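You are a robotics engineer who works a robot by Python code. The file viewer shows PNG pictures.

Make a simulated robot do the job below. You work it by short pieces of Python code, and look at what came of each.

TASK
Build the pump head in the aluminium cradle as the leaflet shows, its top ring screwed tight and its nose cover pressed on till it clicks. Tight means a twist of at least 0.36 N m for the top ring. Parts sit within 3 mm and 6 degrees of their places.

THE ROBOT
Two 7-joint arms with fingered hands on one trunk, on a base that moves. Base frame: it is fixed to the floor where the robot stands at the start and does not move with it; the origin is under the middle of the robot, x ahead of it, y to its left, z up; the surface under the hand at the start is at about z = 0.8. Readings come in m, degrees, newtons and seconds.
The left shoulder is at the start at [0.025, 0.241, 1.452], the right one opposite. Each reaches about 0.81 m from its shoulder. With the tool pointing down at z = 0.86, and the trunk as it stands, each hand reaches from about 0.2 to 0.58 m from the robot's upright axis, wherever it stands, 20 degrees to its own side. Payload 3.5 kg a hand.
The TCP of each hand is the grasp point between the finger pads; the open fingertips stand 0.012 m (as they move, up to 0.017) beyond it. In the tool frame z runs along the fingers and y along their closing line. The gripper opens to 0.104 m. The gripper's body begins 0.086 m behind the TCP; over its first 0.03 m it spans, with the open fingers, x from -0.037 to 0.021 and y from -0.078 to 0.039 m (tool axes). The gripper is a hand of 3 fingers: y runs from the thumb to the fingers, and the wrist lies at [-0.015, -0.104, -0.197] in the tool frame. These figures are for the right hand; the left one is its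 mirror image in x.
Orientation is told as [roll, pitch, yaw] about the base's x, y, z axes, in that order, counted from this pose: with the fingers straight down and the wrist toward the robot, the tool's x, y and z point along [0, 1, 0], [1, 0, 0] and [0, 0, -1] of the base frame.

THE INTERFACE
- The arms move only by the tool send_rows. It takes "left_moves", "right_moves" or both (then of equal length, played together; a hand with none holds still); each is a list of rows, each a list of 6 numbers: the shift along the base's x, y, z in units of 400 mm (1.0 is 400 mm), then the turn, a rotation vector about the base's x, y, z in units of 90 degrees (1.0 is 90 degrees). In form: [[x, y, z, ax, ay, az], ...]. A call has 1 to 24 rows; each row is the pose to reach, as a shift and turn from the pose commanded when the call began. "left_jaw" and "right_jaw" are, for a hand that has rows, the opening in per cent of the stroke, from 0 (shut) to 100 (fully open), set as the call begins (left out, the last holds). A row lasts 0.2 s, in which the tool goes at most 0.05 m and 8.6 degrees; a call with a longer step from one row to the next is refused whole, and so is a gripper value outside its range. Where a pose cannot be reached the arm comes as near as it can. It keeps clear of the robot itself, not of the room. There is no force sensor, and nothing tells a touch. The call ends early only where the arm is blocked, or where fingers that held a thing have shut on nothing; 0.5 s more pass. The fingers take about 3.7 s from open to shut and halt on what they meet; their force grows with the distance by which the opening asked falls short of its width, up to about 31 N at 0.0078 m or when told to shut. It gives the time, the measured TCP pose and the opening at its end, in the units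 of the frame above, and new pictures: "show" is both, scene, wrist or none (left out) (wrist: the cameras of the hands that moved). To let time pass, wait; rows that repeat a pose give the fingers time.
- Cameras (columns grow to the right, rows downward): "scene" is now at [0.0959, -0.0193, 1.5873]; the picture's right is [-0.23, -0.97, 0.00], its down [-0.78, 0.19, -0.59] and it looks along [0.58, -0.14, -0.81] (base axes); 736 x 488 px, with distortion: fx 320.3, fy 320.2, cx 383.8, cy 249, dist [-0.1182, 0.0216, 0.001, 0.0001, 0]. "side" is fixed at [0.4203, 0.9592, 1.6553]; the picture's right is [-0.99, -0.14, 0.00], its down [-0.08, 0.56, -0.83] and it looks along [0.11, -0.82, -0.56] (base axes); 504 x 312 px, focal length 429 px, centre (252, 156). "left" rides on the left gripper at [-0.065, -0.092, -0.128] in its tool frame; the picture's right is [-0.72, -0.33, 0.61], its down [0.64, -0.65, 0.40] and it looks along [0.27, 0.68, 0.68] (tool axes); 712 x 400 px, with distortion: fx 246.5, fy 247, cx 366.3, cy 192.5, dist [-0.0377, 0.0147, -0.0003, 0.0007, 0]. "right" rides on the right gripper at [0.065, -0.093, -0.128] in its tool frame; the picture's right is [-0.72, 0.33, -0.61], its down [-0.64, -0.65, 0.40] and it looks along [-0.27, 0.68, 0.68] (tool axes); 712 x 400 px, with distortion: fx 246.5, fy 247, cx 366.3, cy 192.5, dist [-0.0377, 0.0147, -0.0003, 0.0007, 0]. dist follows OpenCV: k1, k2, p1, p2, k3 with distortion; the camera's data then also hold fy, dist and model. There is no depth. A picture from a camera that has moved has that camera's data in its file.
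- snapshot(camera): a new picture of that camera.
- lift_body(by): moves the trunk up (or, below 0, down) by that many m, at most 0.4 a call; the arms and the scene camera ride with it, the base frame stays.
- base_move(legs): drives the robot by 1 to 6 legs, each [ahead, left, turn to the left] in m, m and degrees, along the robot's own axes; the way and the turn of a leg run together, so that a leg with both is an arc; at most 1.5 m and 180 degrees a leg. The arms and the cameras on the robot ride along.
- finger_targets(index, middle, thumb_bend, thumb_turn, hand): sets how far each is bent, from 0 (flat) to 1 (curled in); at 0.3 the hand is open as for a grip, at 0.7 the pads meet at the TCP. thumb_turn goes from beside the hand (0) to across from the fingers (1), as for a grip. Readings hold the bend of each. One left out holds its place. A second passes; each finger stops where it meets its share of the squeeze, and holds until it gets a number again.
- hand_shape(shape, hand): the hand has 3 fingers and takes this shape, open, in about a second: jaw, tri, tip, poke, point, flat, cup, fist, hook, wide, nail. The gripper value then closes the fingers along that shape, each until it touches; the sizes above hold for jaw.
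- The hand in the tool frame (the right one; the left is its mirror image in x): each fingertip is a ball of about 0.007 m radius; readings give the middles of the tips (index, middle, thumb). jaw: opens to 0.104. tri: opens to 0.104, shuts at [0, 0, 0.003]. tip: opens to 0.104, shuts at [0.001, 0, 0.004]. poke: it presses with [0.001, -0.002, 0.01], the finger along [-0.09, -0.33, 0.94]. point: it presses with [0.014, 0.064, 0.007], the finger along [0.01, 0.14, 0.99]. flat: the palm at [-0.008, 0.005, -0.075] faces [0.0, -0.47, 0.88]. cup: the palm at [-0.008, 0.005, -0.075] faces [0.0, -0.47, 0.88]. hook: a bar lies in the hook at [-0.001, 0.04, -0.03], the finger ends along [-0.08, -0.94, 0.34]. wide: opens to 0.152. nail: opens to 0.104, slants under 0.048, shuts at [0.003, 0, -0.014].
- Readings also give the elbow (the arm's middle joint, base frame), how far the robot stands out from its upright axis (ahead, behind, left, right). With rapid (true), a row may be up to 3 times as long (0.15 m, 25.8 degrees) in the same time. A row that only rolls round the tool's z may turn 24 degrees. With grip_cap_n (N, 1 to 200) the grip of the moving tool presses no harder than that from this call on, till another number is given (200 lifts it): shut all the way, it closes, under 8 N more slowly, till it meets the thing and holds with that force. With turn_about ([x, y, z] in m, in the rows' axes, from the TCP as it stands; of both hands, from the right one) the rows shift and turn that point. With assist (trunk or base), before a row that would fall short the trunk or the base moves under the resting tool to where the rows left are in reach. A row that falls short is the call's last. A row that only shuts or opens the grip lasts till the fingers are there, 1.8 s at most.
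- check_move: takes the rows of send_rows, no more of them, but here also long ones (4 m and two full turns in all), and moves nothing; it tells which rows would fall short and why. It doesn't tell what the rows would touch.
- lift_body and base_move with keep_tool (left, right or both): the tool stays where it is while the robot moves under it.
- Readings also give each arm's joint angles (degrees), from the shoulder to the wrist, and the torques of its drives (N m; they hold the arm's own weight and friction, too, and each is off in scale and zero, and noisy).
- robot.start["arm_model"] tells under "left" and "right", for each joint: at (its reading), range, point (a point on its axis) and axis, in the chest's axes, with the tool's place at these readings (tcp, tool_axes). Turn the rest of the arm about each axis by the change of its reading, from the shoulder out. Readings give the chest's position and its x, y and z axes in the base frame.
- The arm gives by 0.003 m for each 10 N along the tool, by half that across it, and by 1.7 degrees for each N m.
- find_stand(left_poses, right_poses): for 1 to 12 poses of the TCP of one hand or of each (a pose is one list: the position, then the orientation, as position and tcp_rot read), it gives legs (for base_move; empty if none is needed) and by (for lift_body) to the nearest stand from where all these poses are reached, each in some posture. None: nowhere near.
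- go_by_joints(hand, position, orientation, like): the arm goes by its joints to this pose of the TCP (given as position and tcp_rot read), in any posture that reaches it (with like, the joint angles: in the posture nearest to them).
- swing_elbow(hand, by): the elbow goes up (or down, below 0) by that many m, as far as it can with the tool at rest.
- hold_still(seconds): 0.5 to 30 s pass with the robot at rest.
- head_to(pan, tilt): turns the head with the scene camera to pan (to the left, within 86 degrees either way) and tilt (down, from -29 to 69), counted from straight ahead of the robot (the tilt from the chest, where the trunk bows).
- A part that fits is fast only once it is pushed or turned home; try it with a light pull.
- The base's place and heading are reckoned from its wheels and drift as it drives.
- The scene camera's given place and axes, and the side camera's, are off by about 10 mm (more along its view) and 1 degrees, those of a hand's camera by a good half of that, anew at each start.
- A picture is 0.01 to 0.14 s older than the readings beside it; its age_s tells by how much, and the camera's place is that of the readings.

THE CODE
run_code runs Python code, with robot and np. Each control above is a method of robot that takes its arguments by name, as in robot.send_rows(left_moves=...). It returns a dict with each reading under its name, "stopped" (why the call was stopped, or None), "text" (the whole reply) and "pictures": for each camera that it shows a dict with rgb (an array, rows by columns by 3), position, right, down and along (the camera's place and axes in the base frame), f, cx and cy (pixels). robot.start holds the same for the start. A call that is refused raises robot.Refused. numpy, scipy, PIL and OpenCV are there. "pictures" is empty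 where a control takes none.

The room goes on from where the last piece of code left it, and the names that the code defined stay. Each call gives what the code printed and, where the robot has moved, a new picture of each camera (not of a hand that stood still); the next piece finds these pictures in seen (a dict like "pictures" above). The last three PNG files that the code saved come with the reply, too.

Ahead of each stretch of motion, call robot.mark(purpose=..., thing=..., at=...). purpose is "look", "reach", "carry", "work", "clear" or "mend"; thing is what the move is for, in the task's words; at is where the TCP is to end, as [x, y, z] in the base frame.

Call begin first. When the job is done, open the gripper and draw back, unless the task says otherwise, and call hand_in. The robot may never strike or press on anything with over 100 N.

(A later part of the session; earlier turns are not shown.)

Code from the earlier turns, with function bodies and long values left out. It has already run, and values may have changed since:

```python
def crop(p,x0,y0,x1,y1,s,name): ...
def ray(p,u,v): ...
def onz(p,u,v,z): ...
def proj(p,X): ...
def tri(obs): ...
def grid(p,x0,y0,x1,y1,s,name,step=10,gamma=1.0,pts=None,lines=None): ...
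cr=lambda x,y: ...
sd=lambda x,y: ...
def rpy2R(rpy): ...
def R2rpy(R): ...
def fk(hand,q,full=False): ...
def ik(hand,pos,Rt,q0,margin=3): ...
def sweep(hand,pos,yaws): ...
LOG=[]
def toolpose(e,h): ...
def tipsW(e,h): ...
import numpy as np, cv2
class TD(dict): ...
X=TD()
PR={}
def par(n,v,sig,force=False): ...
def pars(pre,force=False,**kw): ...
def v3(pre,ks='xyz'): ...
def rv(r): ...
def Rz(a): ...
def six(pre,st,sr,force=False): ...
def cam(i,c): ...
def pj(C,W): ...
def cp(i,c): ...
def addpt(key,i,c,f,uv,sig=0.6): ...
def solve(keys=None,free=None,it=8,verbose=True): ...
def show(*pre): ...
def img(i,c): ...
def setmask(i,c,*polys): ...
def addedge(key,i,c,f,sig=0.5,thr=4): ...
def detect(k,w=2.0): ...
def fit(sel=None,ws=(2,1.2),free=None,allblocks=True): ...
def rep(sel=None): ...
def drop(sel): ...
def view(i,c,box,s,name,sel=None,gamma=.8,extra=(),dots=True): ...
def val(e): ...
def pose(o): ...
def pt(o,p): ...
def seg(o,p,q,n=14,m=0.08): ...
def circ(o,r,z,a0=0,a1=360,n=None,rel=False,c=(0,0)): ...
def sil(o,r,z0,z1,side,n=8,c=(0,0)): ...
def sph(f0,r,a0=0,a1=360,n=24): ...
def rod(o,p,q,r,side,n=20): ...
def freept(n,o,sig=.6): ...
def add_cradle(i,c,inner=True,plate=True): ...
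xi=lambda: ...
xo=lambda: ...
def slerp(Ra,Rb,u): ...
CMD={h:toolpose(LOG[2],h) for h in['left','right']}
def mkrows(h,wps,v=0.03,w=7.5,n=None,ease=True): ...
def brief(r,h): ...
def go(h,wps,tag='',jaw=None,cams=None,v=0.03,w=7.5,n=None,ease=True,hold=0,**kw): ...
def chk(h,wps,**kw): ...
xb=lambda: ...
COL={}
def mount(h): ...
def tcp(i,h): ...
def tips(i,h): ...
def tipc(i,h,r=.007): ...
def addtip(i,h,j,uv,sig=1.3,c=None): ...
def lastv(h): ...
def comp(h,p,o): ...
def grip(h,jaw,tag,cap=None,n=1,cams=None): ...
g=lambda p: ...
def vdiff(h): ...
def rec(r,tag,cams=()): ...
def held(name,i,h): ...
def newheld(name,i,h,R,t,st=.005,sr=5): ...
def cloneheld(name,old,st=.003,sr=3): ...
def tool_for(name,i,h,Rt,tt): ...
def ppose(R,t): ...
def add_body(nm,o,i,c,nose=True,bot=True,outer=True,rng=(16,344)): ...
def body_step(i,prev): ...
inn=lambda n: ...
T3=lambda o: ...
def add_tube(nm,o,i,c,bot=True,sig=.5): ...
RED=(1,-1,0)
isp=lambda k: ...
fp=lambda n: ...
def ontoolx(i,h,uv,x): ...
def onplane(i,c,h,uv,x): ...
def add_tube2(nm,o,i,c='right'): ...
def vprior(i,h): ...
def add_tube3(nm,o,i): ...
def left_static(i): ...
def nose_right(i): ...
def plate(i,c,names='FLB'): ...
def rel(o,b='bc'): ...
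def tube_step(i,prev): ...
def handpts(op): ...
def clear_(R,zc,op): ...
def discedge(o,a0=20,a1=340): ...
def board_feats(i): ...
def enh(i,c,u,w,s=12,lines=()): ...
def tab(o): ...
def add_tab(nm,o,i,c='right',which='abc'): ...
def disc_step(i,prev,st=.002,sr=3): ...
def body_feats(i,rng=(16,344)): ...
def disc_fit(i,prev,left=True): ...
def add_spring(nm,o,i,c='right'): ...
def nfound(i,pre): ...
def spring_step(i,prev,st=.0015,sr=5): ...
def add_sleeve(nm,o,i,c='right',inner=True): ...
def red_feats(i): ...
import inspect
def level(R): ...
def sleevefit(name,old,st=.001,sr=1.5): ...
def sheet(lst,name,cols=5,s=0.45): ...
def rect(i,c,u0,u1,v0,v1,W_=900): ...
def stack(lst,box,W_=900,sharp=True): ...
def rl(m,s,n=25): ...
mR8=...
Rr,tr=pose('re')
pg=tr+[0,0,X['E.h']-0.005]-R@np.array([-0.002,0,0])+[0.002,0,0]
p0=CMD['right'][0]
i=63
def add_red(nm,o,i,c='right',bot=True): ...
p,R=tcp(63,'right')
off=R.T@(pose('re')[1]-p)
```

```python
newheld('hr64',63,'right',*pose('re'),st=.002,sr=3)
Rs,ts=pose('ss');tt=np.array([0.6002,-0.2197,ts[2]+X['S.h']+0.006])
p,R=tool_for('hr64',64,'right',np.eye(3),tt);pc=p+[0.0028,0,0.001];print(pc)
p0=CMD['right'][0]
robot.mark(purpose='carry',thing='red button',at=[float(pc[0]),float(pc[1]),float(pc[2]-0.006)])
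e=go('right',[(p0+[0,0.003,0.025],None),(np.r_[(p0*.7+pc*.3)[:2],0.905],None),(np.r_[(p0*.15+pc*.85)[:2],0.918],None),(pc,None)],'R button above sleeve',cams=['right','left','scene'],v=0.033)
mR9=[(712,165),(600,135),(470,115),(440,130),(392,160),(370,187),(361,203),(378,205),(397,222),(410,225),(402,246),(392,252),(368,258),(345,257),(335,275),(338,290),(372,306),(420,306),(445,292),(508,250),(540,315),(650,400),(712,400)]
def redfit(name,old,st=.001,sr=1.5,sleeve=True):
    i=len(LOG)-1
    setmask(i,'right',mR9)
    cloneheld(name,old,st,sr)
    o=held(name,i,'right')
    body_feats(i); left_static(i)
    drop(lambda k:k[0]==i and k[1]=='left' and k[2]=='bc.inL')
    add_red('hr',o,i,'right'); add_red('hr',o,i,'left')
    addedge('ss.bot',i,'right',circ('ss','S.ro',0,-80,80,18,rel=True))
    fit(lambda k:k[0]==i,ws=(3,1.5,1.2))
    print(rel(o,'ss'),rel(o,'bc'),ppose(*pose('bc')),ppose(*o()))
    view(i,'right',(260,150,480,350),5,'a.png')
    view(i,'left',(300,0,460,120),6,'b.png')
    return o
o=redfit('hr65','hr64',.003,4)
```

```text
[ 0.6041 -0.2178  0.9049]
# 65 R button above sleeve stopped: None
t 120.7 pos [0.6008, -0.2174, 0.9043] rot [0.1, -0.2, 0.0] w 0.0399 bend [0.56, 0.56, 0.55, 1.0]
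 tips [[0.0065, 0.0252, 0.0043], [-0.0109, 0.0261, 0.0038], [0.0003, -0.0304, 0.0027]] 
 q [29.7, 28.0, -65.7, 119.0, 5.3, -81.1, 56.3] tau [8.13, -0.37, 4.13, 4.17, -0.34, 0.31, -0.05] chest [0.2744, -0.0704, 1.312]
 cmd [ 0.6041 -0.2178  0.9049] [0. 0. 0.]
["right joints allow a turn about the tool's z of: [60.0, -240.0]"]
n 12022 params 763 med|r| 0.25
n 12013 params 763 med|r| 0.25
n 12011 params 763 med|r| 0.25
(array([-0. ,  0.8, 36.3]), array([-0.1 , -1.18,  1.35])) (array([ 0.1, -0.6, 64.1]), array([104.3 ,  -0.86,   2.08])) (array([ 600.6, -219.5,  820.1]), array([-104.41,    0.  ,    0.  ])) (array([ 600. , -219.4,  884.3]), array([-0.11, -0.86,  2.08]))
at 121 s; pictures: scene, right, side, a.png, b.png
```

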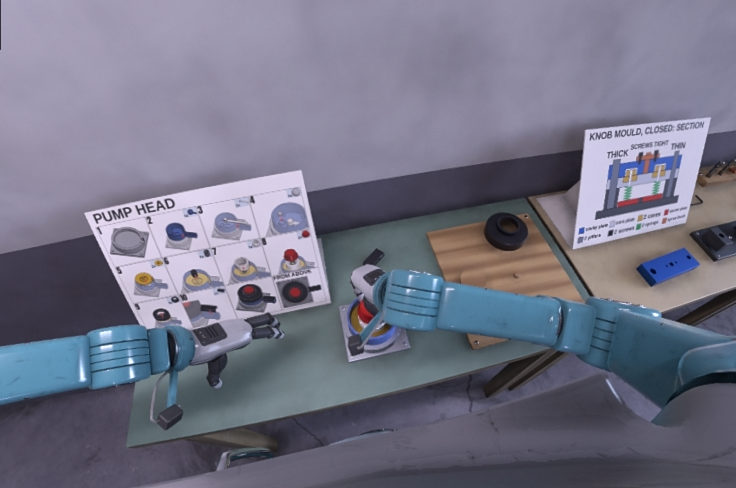

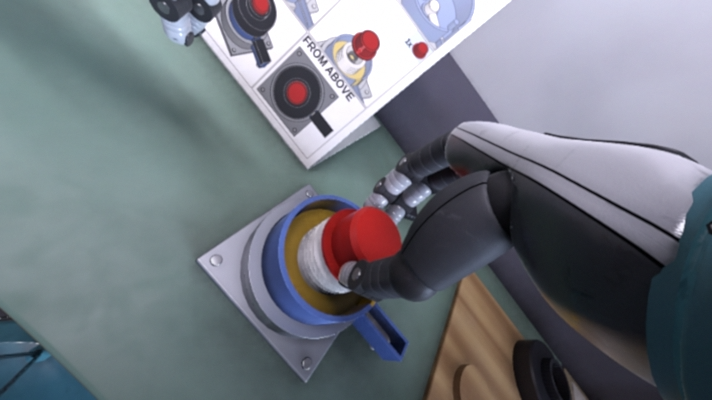

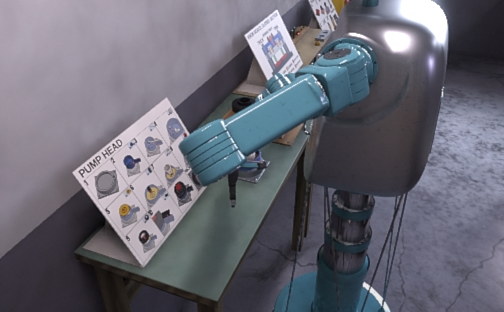

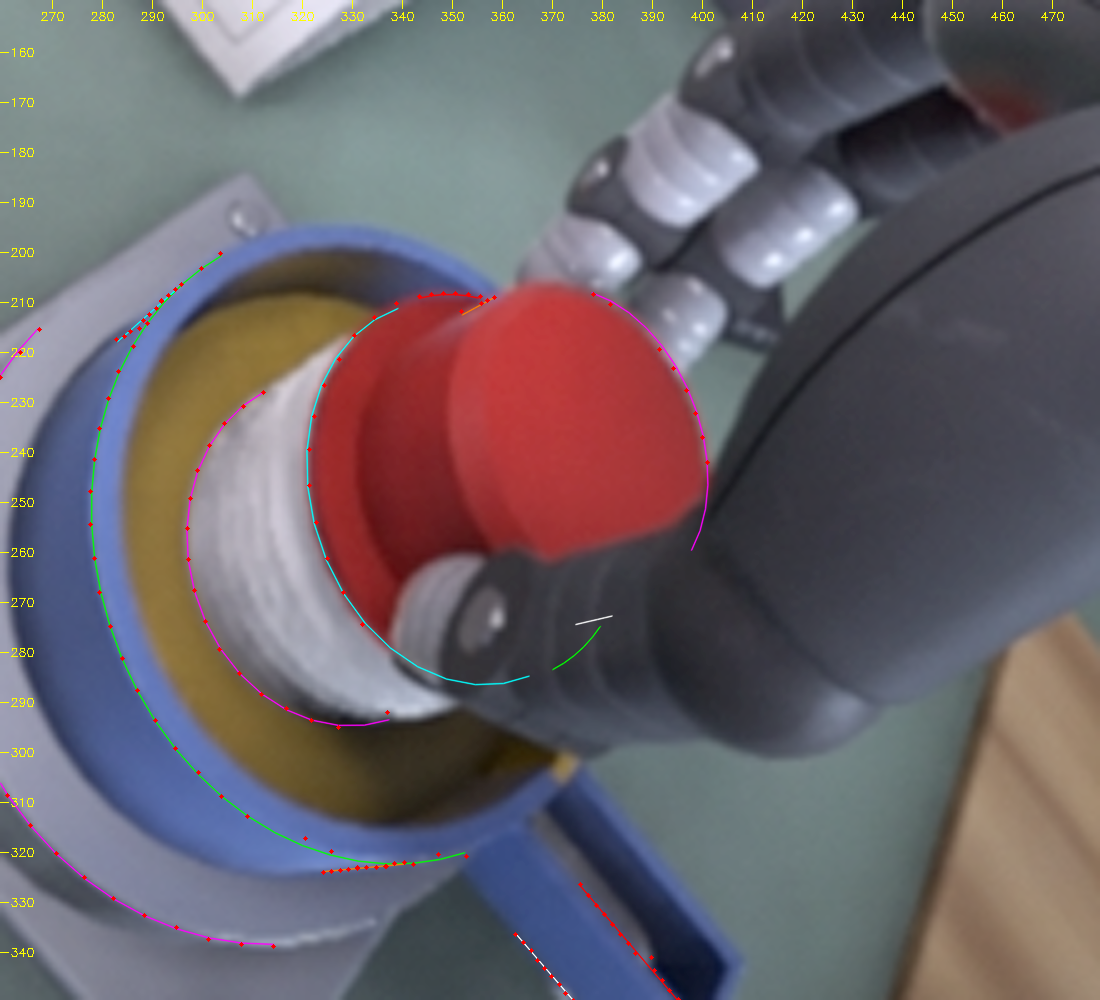

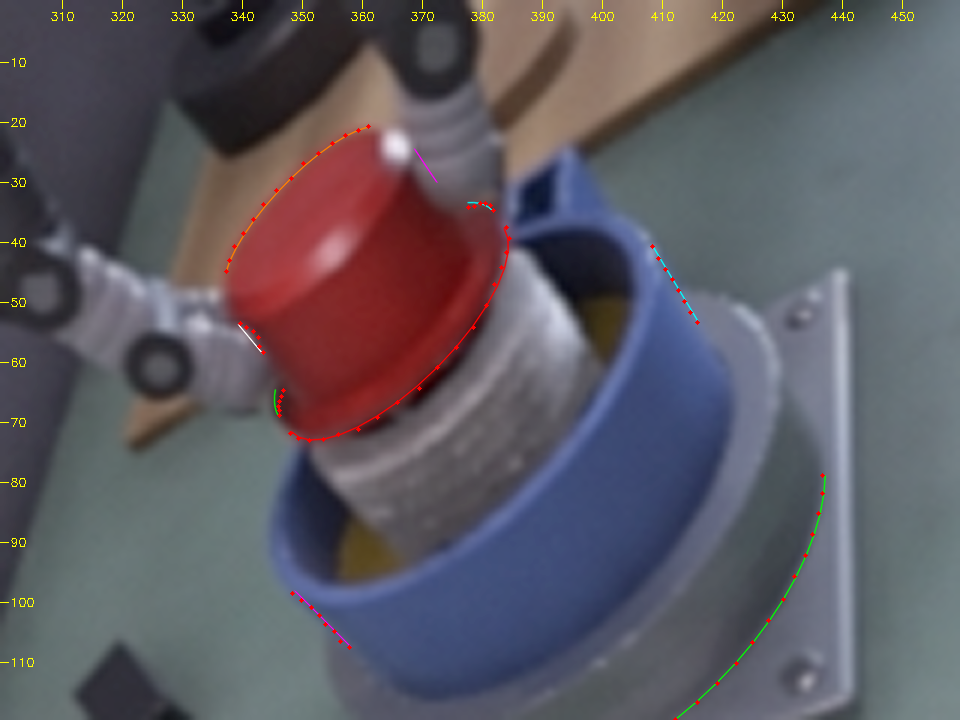

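```python
pc,Rc=CMD['right']
e=go('right',[(pc+[0.0000,0.0002,-0.008],[-1.0,0.5,0])],'R button down',cams=['right','left'],v=0.003)
o=redfit('hr66','hr65',.0015,2)
```

```text
# 66 R button down stopped: None
t 121.9 pos [0.6022, -0.2177, 0.8979] rot [-0.8, 0.4, 0.0] w 0.0399 bend [0.56, 0.56, 0.55, 1.0]
 tips [[0.0065, 0.0252, 0.0043], [-0.0109, 0.0261, 0.0038], [0.0003, -0.0304, 0.0027]] 
 q [29.7, 27.3, -66.1, 117.3, 4.9, -80.9, 55.9] tau [7.77, -0.42, 3.79, 3.81, -0.39, 0.27, 0.01] chest [0.2744, -0.0705, 1.312]
 cmd [ 0.6041 -0.2176  0.8969] [-1.   0.5  0. ]
["right joints allow a turn about the tool's z of: [60.0, -230.0]"]
n 12264 params 781 med|r| 0.25
n 12261 params 781 med|r| 0.25
n 12259 params 781 med|r| 0.25
(array([ 1. , -0. , 29.2]), array([-0.06, -0.23,  1.61])) (array([ 0.6,  0.7, 56.9]), array([104.36,   0.  ,   2.26])) (array([ 600.6, -219.5,  820.1]), array([-104.42,    0.  ,    0.  ])) (array([ 601.1, -220.2,  877.1]), array([-0.06,  0.  ,  2.26]))
at 122 s; pictures: scene, right, side, a.png, b.png
```

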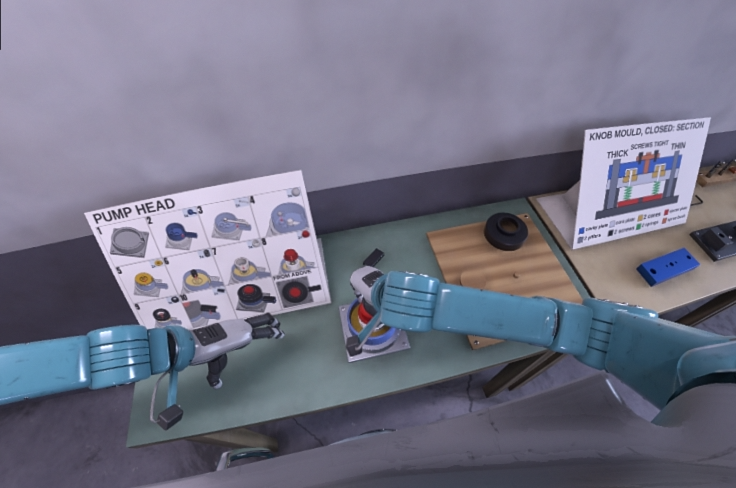

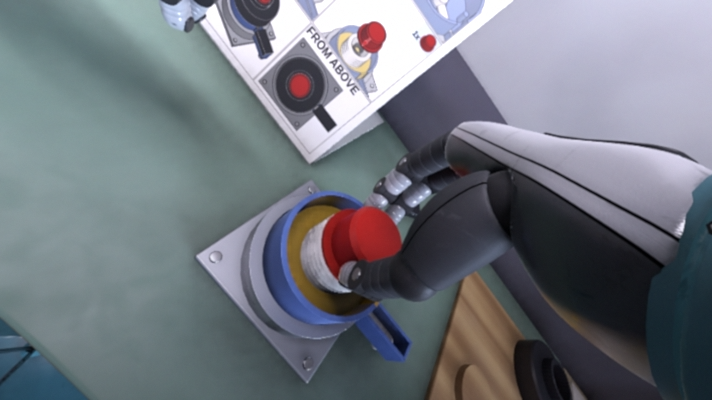

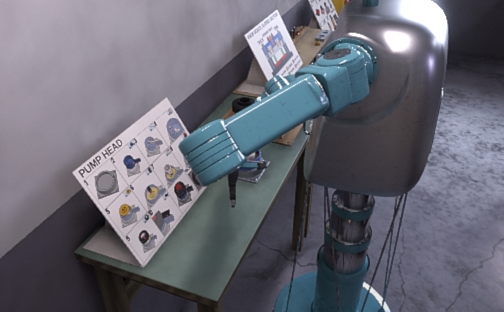

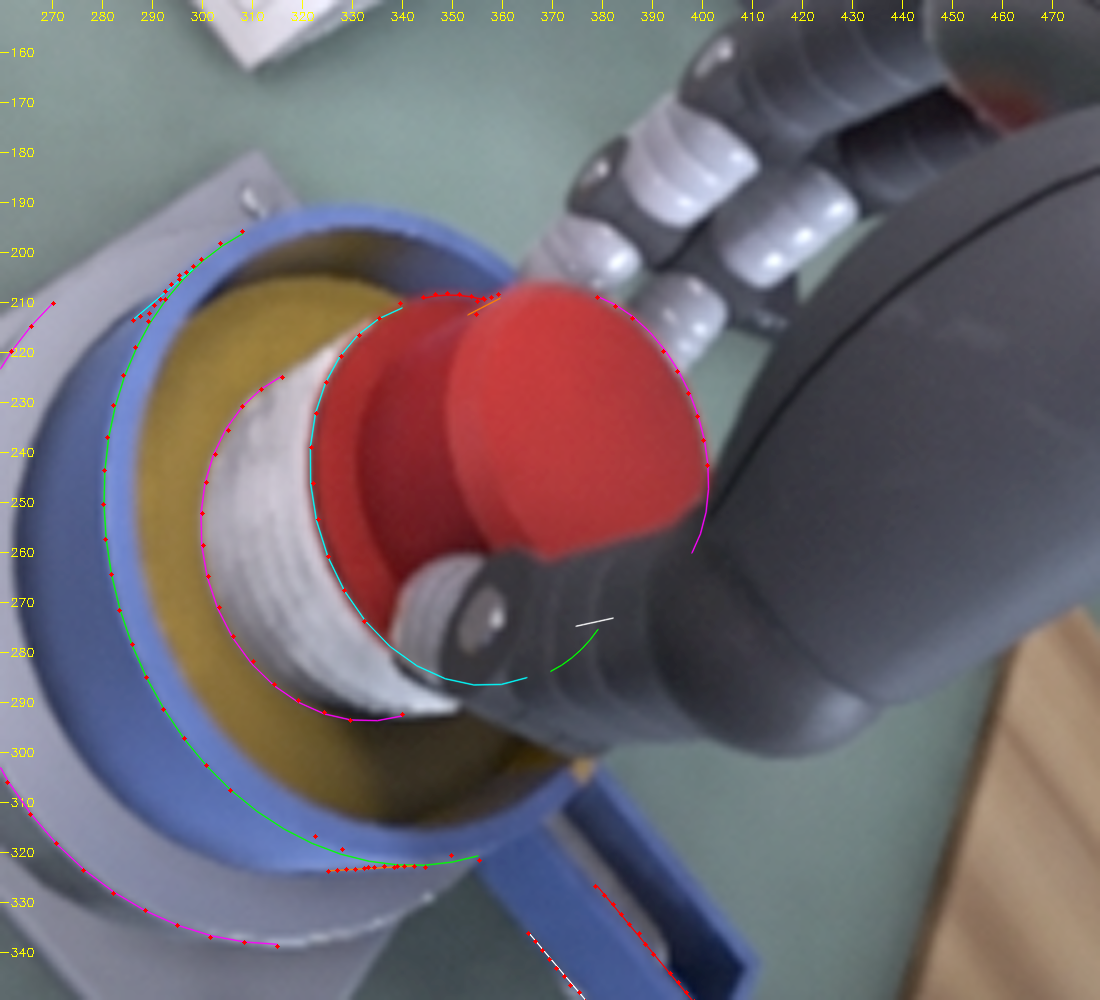

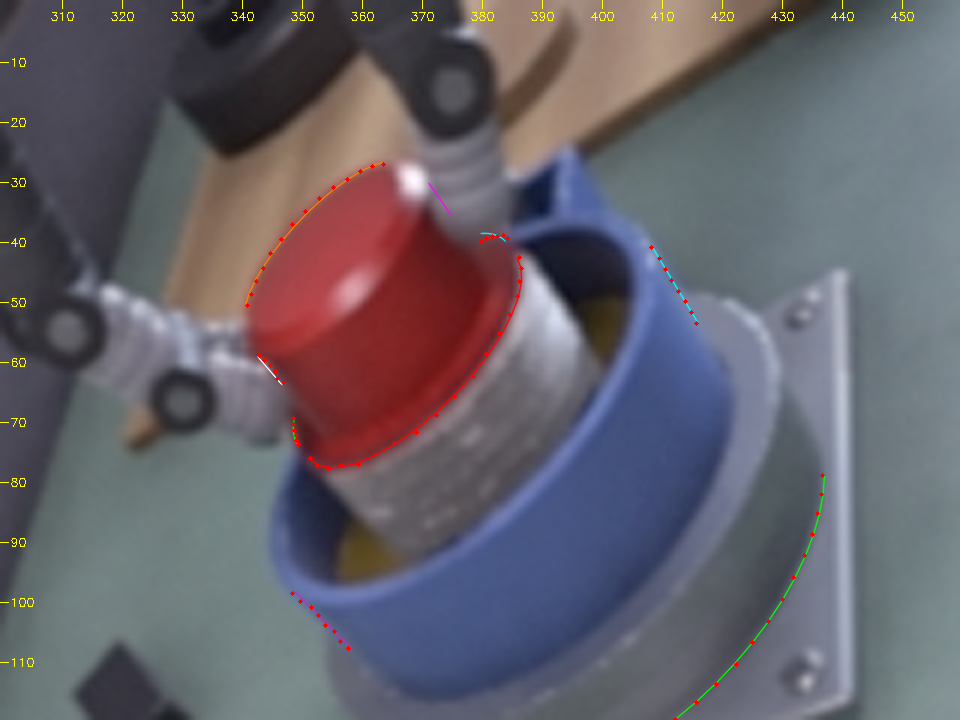

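```python
pc,Rc=CMD['right']
e=go('right',[(pc+[-0.0009,0.0004,-0.0017],None)],'R button down2',cams=['right','left'],n=2,ease=False)
o=redfit('hr67','hr66',.0015,2)
```

```text
# 67 R button down2 stopped: None
t 122.6 pos [0.6014, -0.2178, 0.8964] rot [-1.2, 0.5, 0.0] w 0.0399 bend [0.56, 0.56, 0.54, 1.0]
 tips [[0.0065, 0.0252, 0.0043], [-0.0109, 0.0261, 0.0038], [-0.0001, -0.029, 0.0034]] 
 q [29.7, 27.0, -66.3, 117.2, 4.6, -81.4, 55.8] tau [6.96, -0.16, 2.71, 3.32, -0.05, -0.16, -0.08] chest [0.2744, -0.0703, 1.312]
 cmd [ 0.6032 -0.2172  0.8952] [-1.   0.5  0. ]
["right joints allow a turn about the tool's z of: [60.0, -230.0]"]
n 12517 params 799 med|r| 0.25
n 12509 params 799 med|r| 0.25
n 12504 params 799 med|r| 0.25
(array([ 0.4,  0.2, 29. ]), array([-0.11,  0.18,  2.04])) (array([ 0.5,  0.1, 56.8]), array([104.32,   0.43,   2.65])) (array([ 600.6, -219.5,  820.1]), array([-104.42,    0.  ,    0.  ])) (array([ 600.5, -220. ,  876.9]), array([-0.1 ,  0.43,  2.65]))
at 123 s; pictures: scene, side, a.png, b.png
```

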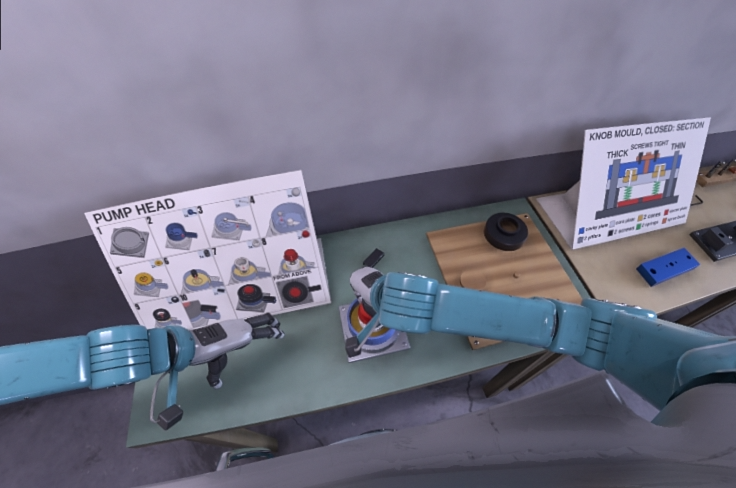

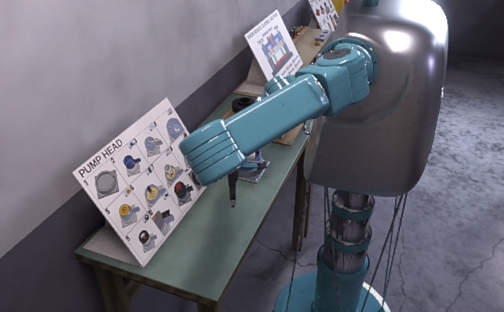

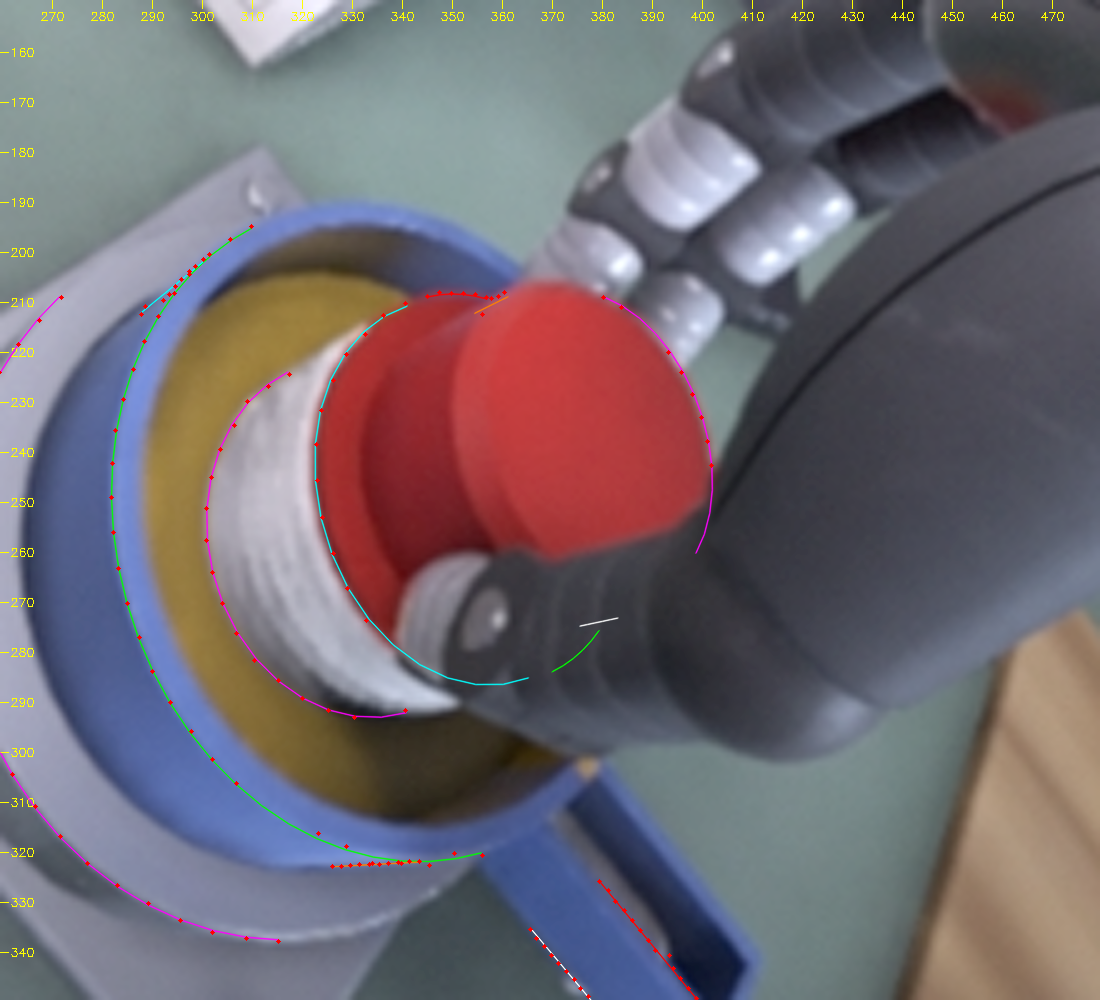

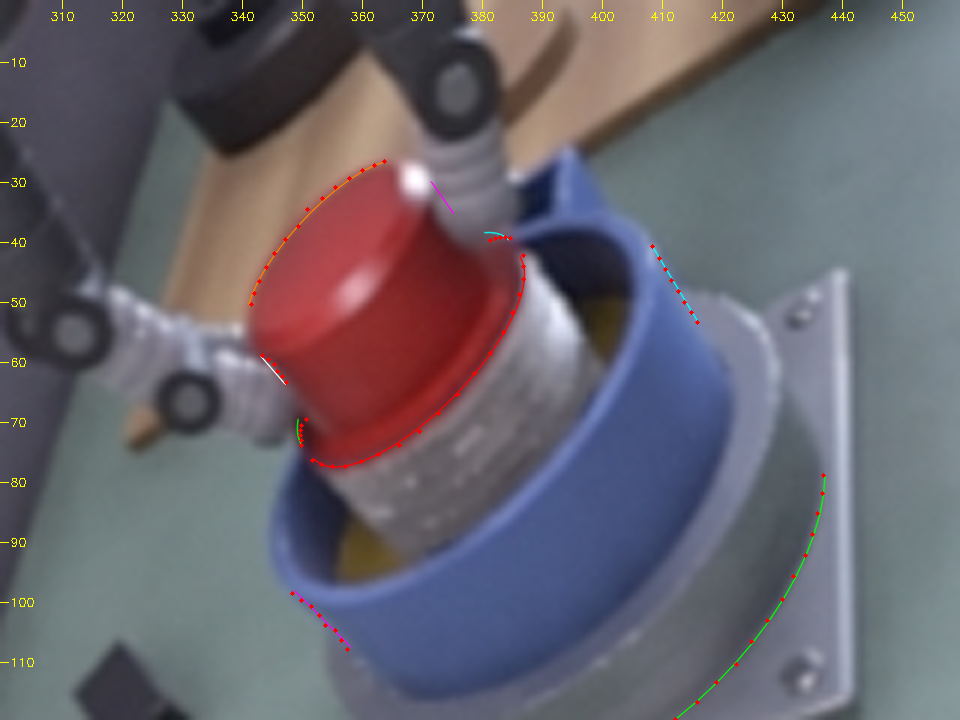

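```python
pc,Rc=CMD['right']
robot.mark(purpose='clear',thing='red button',at=[0.603,-0.217,0.93])
e=go('right',[(pc+[0.0003,0,0.001],Rc)],'R release button',jaw=54,cams=[],n=2,ease=False,hold=1)
pc,Rc=CMD['right']
e=go('right',[(pc+[0.0005,0,0.034],[0,0,0])],'R out',jaw=80,cams=['right','left'],v=0.012)
i=len(LOG)-1
view(i,'right',(260,150,480,350),5,'a.png')
view(i,'left',(300,0,460,120),6,'b.png')
```

```text
# 68 R release button stopped: None
t 124.2 pos [0.6008, -0.2169, 0.8966] rot [-1.2, 0.6, 0.0] w 0.0546 bend [0.49, 0.49, 0.5, 1.0]
 tips [[0.0057, 0.035, 0.0037], [-0.0112, 0.0349, 0.0038], [-0.0003, -0.0363, 0.003]] 
 q [29.6, 27.0, -66.3, 117.3, 4.6, -81.5, 55.8] tau [8.28, -0.13, 4.29, 4.42, -0.41, 0.19, -0.03] chest [0.2744, -0.0704, 1.312]
 cmd [ 0.6035 -0.2172  0.8962] [-1.   0.5  0. ]
["right joints allow a turn about the tool's z of: [60.0, -230.0]"]
# 69 R out stopped: None
t 125.4 pos [0.6009, -0.2174, 0.9299] rot [-0.3, 0.0, 0.1] w 0.0835 bend [0.38, 0.38, 0.38, 0.99]
 tips [[0.0059, 0.0486, 0.0038], [-0.011, 0.0495, 0.0042], [0.0002, -0.0494, 0.0033]] 
 q [31.2, 27.3, -64.0, 122.4, 7.4, -86.1, 55.0] tau [8.52, -0.07, 4.31, 4.16, -0.34, 0.19, -0.05] chest [0.2745, -0.0704, 1.312]
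 cmd [ 0.604  -0.2172  0.9302] [0. 0. 0.]
["right joints allow a turn about the tool's z of: [50.0, -240.0]"]
at 125 s; pictures: scene, right, side, a.png, b.png
```

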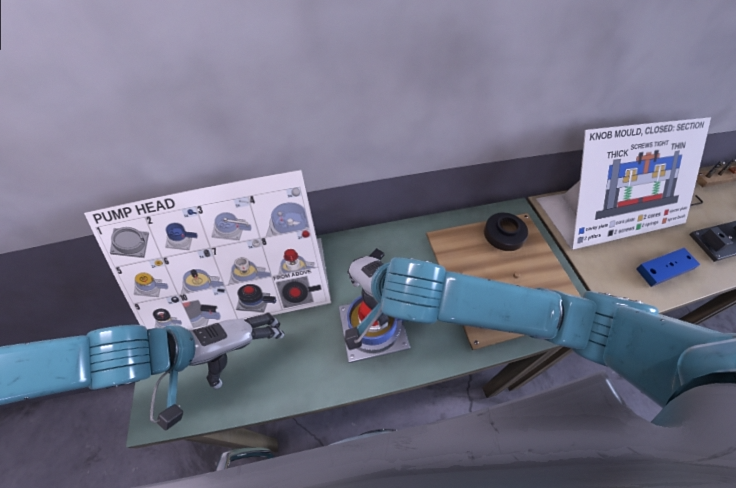

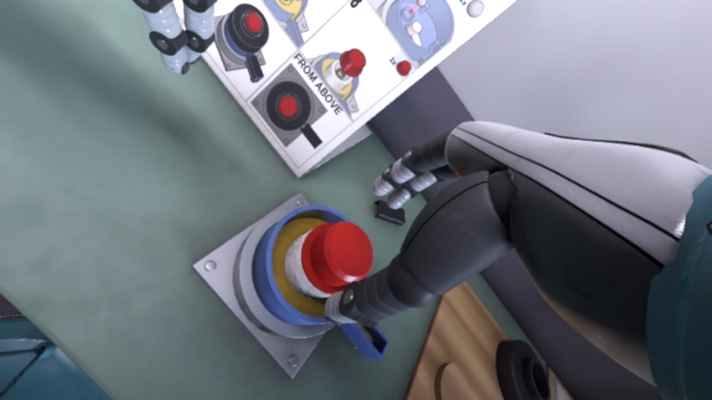

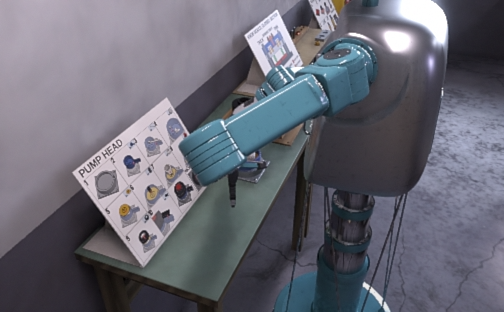

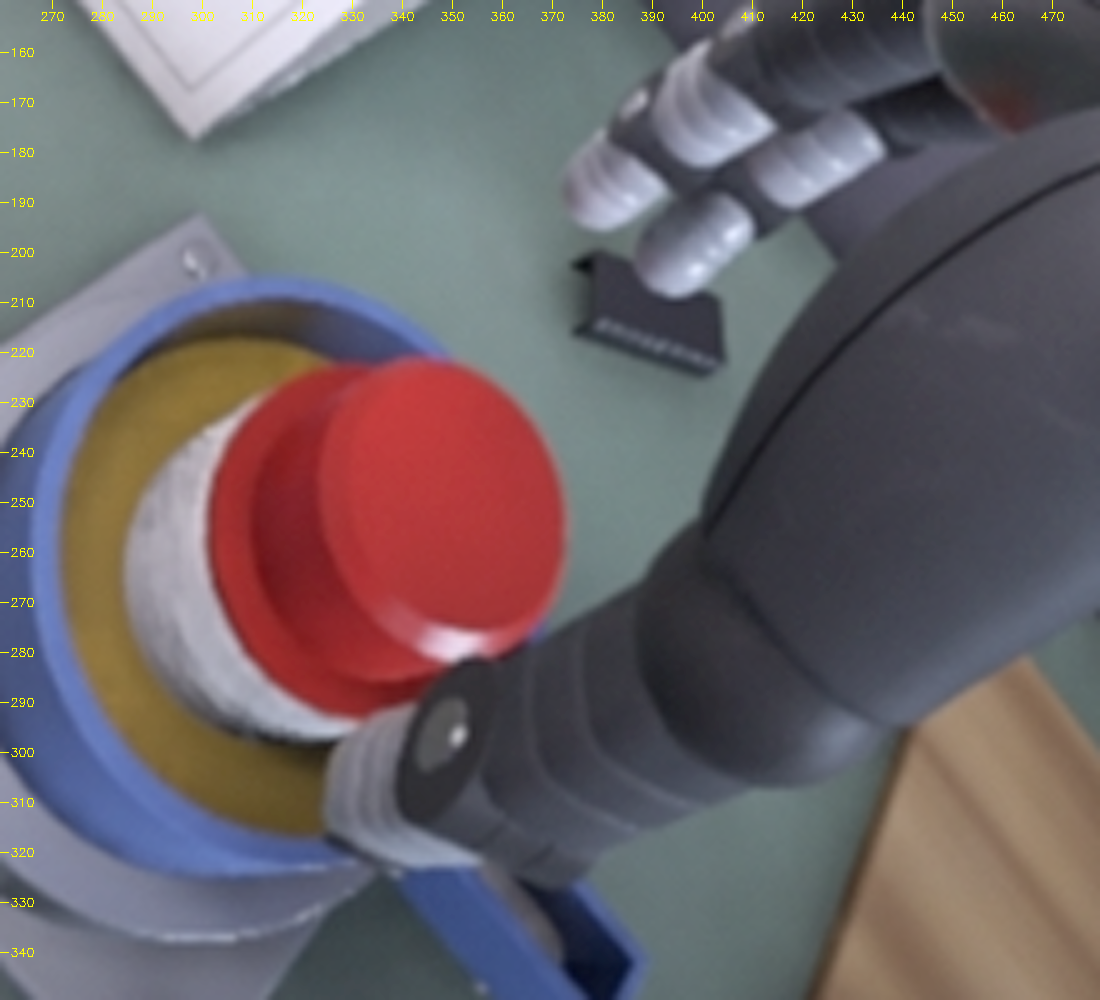

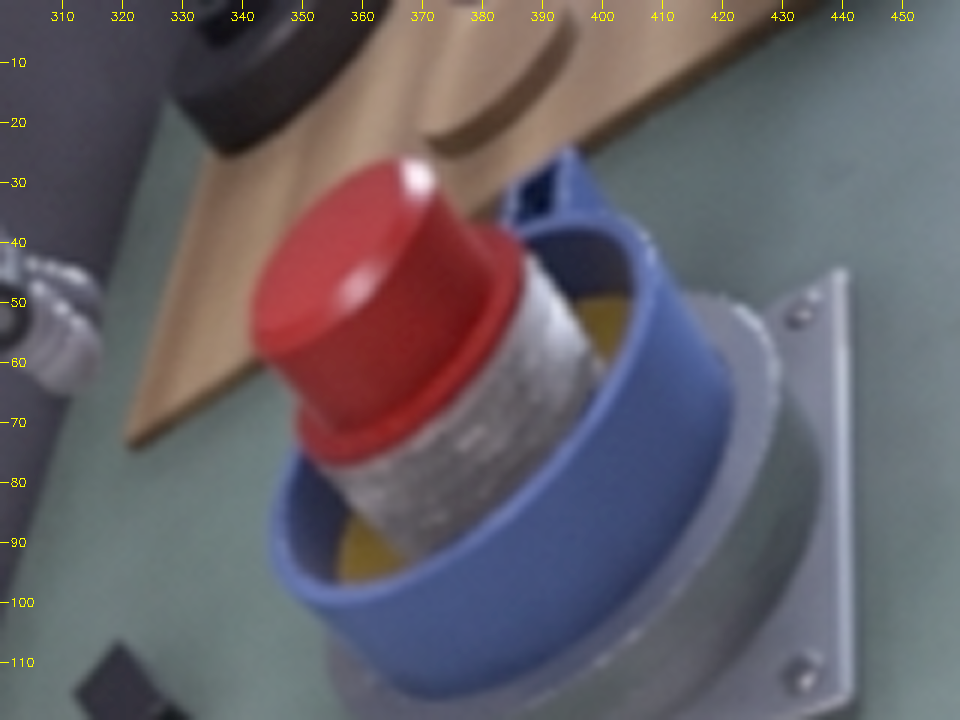

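```python
i=69
Ro,to=o()
pars('rs',x=(to[0],.003),y=(to[1],.003),z=(to[2],.003),a=(0,.02),b=(0,.02),c=(0,1e-3))
mR10=[(712,165),(600,135),(470,115),(440,130),(392,155),(376,175),(368,190),(385,205),(392,212),(412,212),(400,250),(384,266),(360,277),(343,283),(322,300),(322,320),(372,332),(420,310),(445,292),(508,250),(540,315),(650,400),(712,400)]
setmask(i,'right',mR10)
body_feats(i); left_static(i)
drop(lambda k:k[0]==i and k[1]=='left' and k[2]=='bc.inL')
add_red('rs','rs',i,'right');add_red('rs','rs',i,'left')
addedge('ss.bot',i,'right',circ('ss','S.ro',0,-80,80,18,rel=True))
fit(lambda k:k[0]==i,ws=(3,1.5,1.2))
print(rel('rs','ss'),rel('rs','bc'),ppose(*pose('rs')));show('E')
view(i,'right',(260,190,400,330),7,'a.png')
view(63,'right',(385,265,535,400),7,'b.png',gamma=0.45,extra=[circ('ri','G.ro',0,n=72),circ('ri','G.ro','G.h',n=72),circ('ri','G.rc','G.hc',n=48),circ('ri','G.ri','G.hc',n=48)])
view(65,'scene',(478,205,538,258),16,'c.png',gamma=0.5,extra=[circ('ri','G.ro',0,n=72),circ('ri','G.ro','G.h',n=72),circ('ri','G.rc','G.hc',n=48),circ('ri','G.ri','G.hc',n=48)])
```

```text
n 12766 params 817 med|r| 0.25
n 12762 params 817 med|r| 0.25
n 12760 params 817 med|r| 0.25
(array([-0.2,  0.1, 29.6]), array([0.01, 0.21, 1.39])) (array([ 0.8, -0.5, 57.5]), array([104.43,   0.51,   1.94])) (array([ 599.9, -220.1,  877.5]), array([0.01, 0.51, 1.94]))
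E r=20.26(0.17) rf=28.10(0.09) h=27.42(0.18) hf=3.52(0.28) rs=22.53(0.09)
at 125 s; pictures: a.png, b.png, c.png
```

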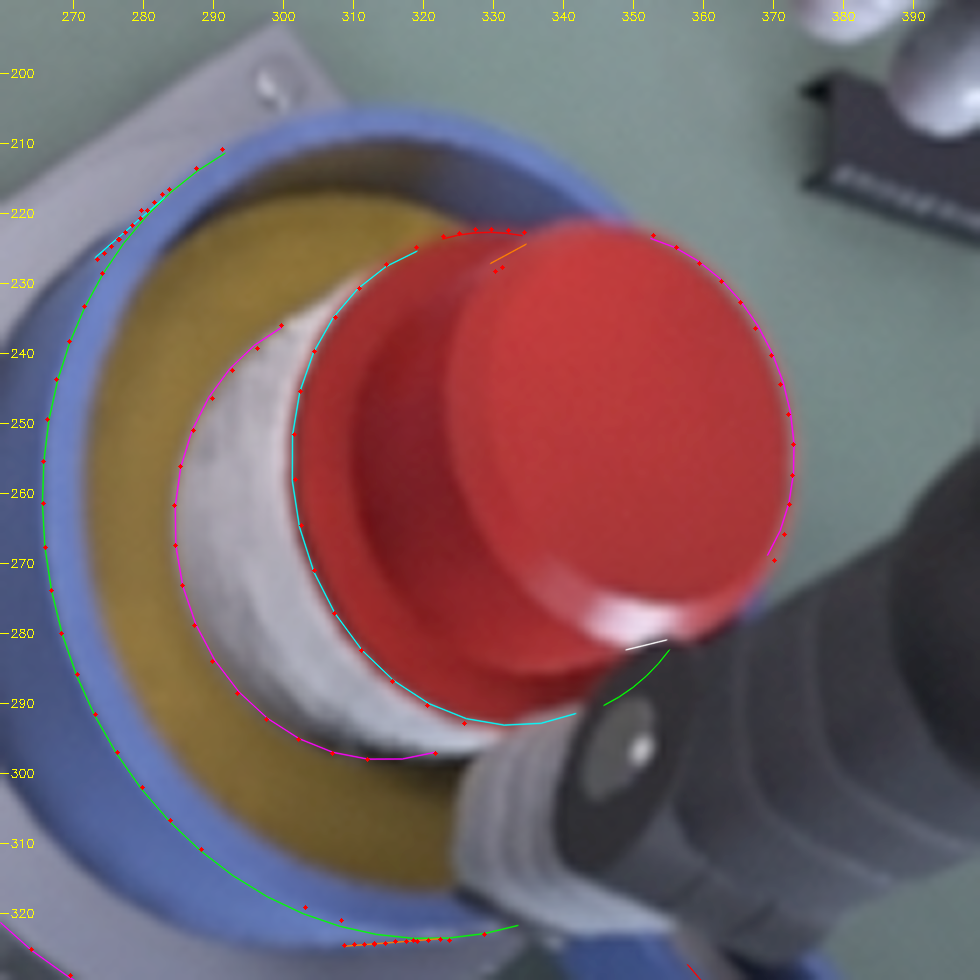

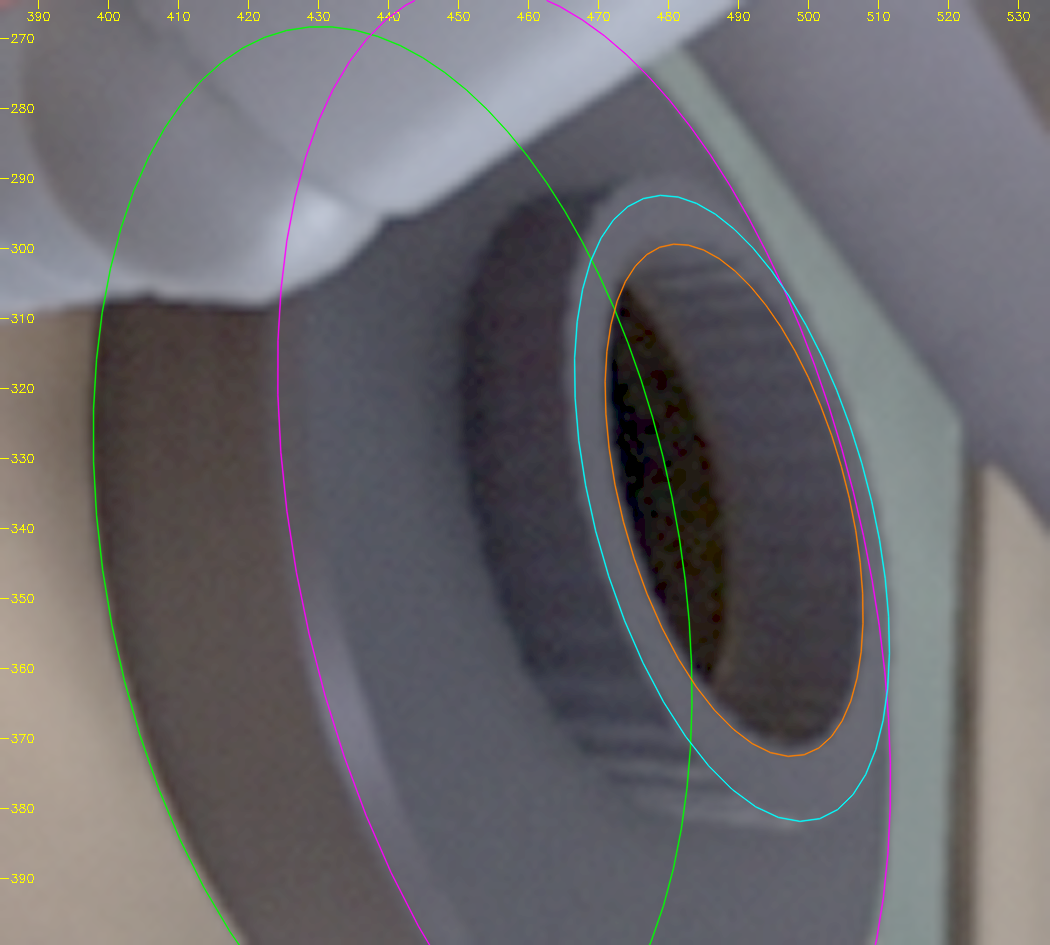

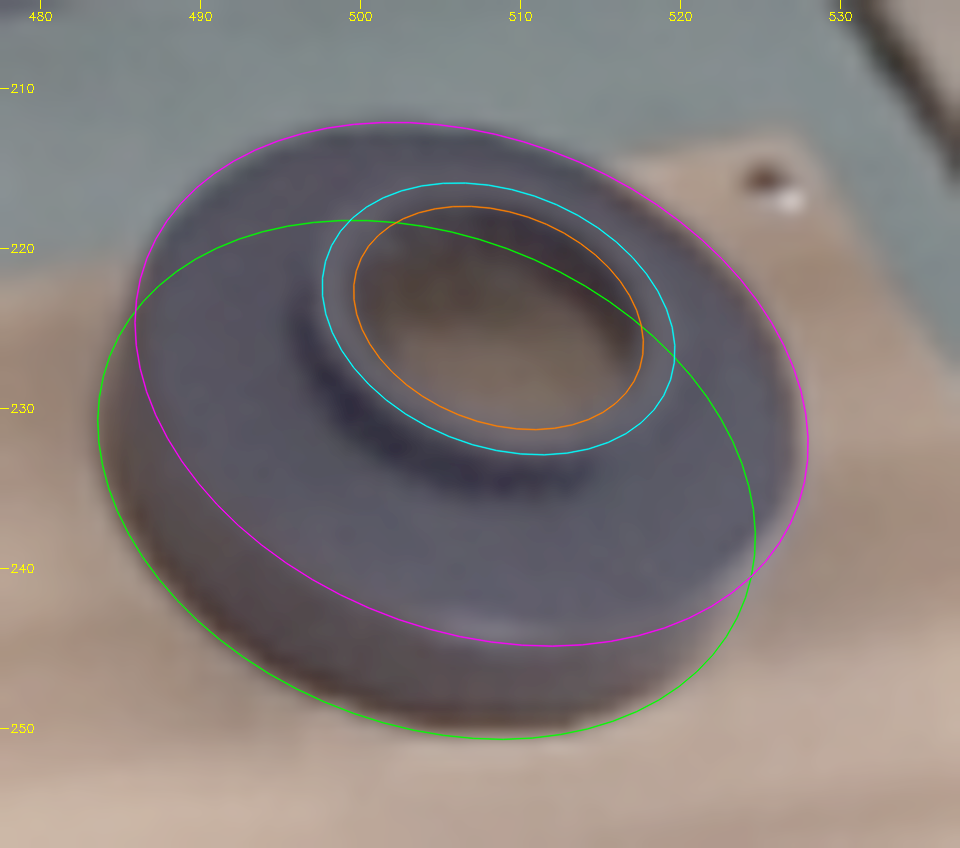

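```python
def yawrows(h,pts):
    p0,R0_=CMD[h];y0=R2rpy(R0_)[2]
    return [[*map(float,(np.array(p)-p0)/.4),0.,0.,float((y-y0)/90)] for p,y in pts]
tri_=pose('ri')[1];print(tri_)
pr=np.r_[tri_[:2],0.826];pcr=np.array([0.602,-0.219,0.875])
for y1 in (30,60,90):
    pts=[(pr+[0,0,.06],y1),(pr,y1),(pr+[0,0,.1],y1)]
    print(y1,robot.check_move(right_moves=yawrows('right',pts))['text'].split('\n')[0:2])
pts=[(pr+[0,0,.06],60),(pr,60),(pr+[0,0,.1],60)]+[(pcr+[0,0,.06],y) for y in (120,150,180,200,220,240)]+[(pcr,y) for y in range(240,-61,-30)]
print(robot.check_move(right_moves=yawrows('right',pts))['text'])
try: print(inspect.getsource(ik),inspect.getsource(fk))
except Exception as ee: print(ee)
print([(j['range']) for j in robot.start['arm_model']['right']['joints']] if 'joints' in robot.start['arm_model']['right'] else robot.start['arm_model']['right'])
```

```text
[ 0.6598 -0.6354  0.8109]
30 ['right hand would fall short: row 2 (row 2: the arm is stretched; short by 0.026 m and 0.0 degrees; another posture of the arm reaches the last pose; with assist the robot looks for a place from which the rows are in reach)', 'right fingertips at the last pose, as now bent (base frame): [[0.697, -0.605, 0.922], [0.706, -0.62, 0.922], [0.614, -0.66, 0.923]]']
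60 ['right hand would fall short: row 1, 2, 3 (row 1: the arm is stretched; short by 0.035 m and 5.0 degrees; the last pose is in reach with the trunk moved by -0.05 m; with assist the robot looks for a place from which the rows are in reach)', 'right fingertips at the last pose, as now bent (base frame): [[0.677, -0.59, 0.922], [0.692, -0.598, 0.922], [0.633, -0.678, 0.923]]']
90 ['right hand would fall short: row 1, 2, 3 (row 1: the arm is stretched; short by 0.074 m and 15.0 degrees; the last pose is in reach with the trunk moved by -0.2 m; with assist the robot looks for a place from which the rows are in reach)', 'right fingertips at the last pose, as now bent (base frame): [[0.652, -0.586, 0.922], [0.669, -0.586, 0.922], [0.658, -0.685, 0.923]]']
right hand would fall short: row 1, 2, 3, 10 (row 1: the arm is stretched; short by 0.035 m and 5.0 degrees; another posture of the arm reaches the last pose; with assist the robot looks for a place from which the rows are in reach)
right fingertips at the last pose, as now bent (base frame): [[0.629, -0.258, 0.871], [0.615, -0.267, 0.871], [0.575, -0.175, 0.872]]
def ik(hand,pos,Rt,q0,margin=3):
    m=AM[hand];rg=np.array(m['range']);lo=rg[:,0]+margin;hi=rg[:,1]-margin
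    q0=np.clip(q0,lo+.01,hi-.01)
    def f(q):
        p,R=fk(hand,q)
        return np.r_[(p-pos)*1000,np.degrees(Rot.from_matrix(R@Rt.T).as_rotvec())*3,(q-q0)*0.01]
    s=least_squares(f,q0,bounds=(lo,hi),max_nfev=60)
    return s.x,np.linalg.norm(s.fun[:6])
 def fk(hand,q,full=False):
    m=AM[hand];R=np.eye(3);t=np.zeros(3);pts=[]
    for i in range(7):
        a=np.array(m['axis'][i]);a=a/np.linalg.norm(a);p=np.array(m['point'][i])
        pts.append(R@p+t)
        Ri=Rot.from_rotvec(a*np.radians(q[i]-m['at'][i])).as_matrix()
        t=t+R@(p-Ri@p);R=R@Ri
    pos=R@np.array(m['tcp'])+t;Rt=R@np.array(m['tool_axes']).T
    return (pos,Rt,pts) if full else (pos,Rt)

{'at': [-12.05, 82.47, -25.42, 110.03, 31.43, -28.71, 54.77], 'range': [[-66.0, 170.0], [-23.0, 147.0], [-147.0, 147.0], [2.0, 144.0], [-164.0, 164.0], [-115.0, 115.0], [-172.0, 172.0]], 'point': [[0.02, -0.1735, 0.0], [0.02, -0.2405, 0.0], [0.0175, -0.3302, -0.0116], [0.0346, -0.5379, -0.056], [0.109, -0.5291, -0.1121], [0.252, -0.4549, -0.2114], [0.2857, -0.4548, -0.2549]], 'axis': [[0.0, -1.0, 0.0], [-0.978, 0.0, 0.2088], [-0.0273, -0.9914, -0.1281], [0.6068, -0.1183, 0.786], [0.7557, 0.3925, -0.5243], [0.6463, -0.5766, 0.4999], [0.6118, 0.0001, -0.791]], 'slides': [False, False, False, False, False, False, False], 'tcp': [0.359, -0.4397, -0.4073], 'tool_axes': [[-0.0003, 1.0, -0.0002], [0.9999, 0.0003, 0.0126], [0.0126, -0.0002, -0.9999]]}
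at 125 s; pictures: scene, side
```

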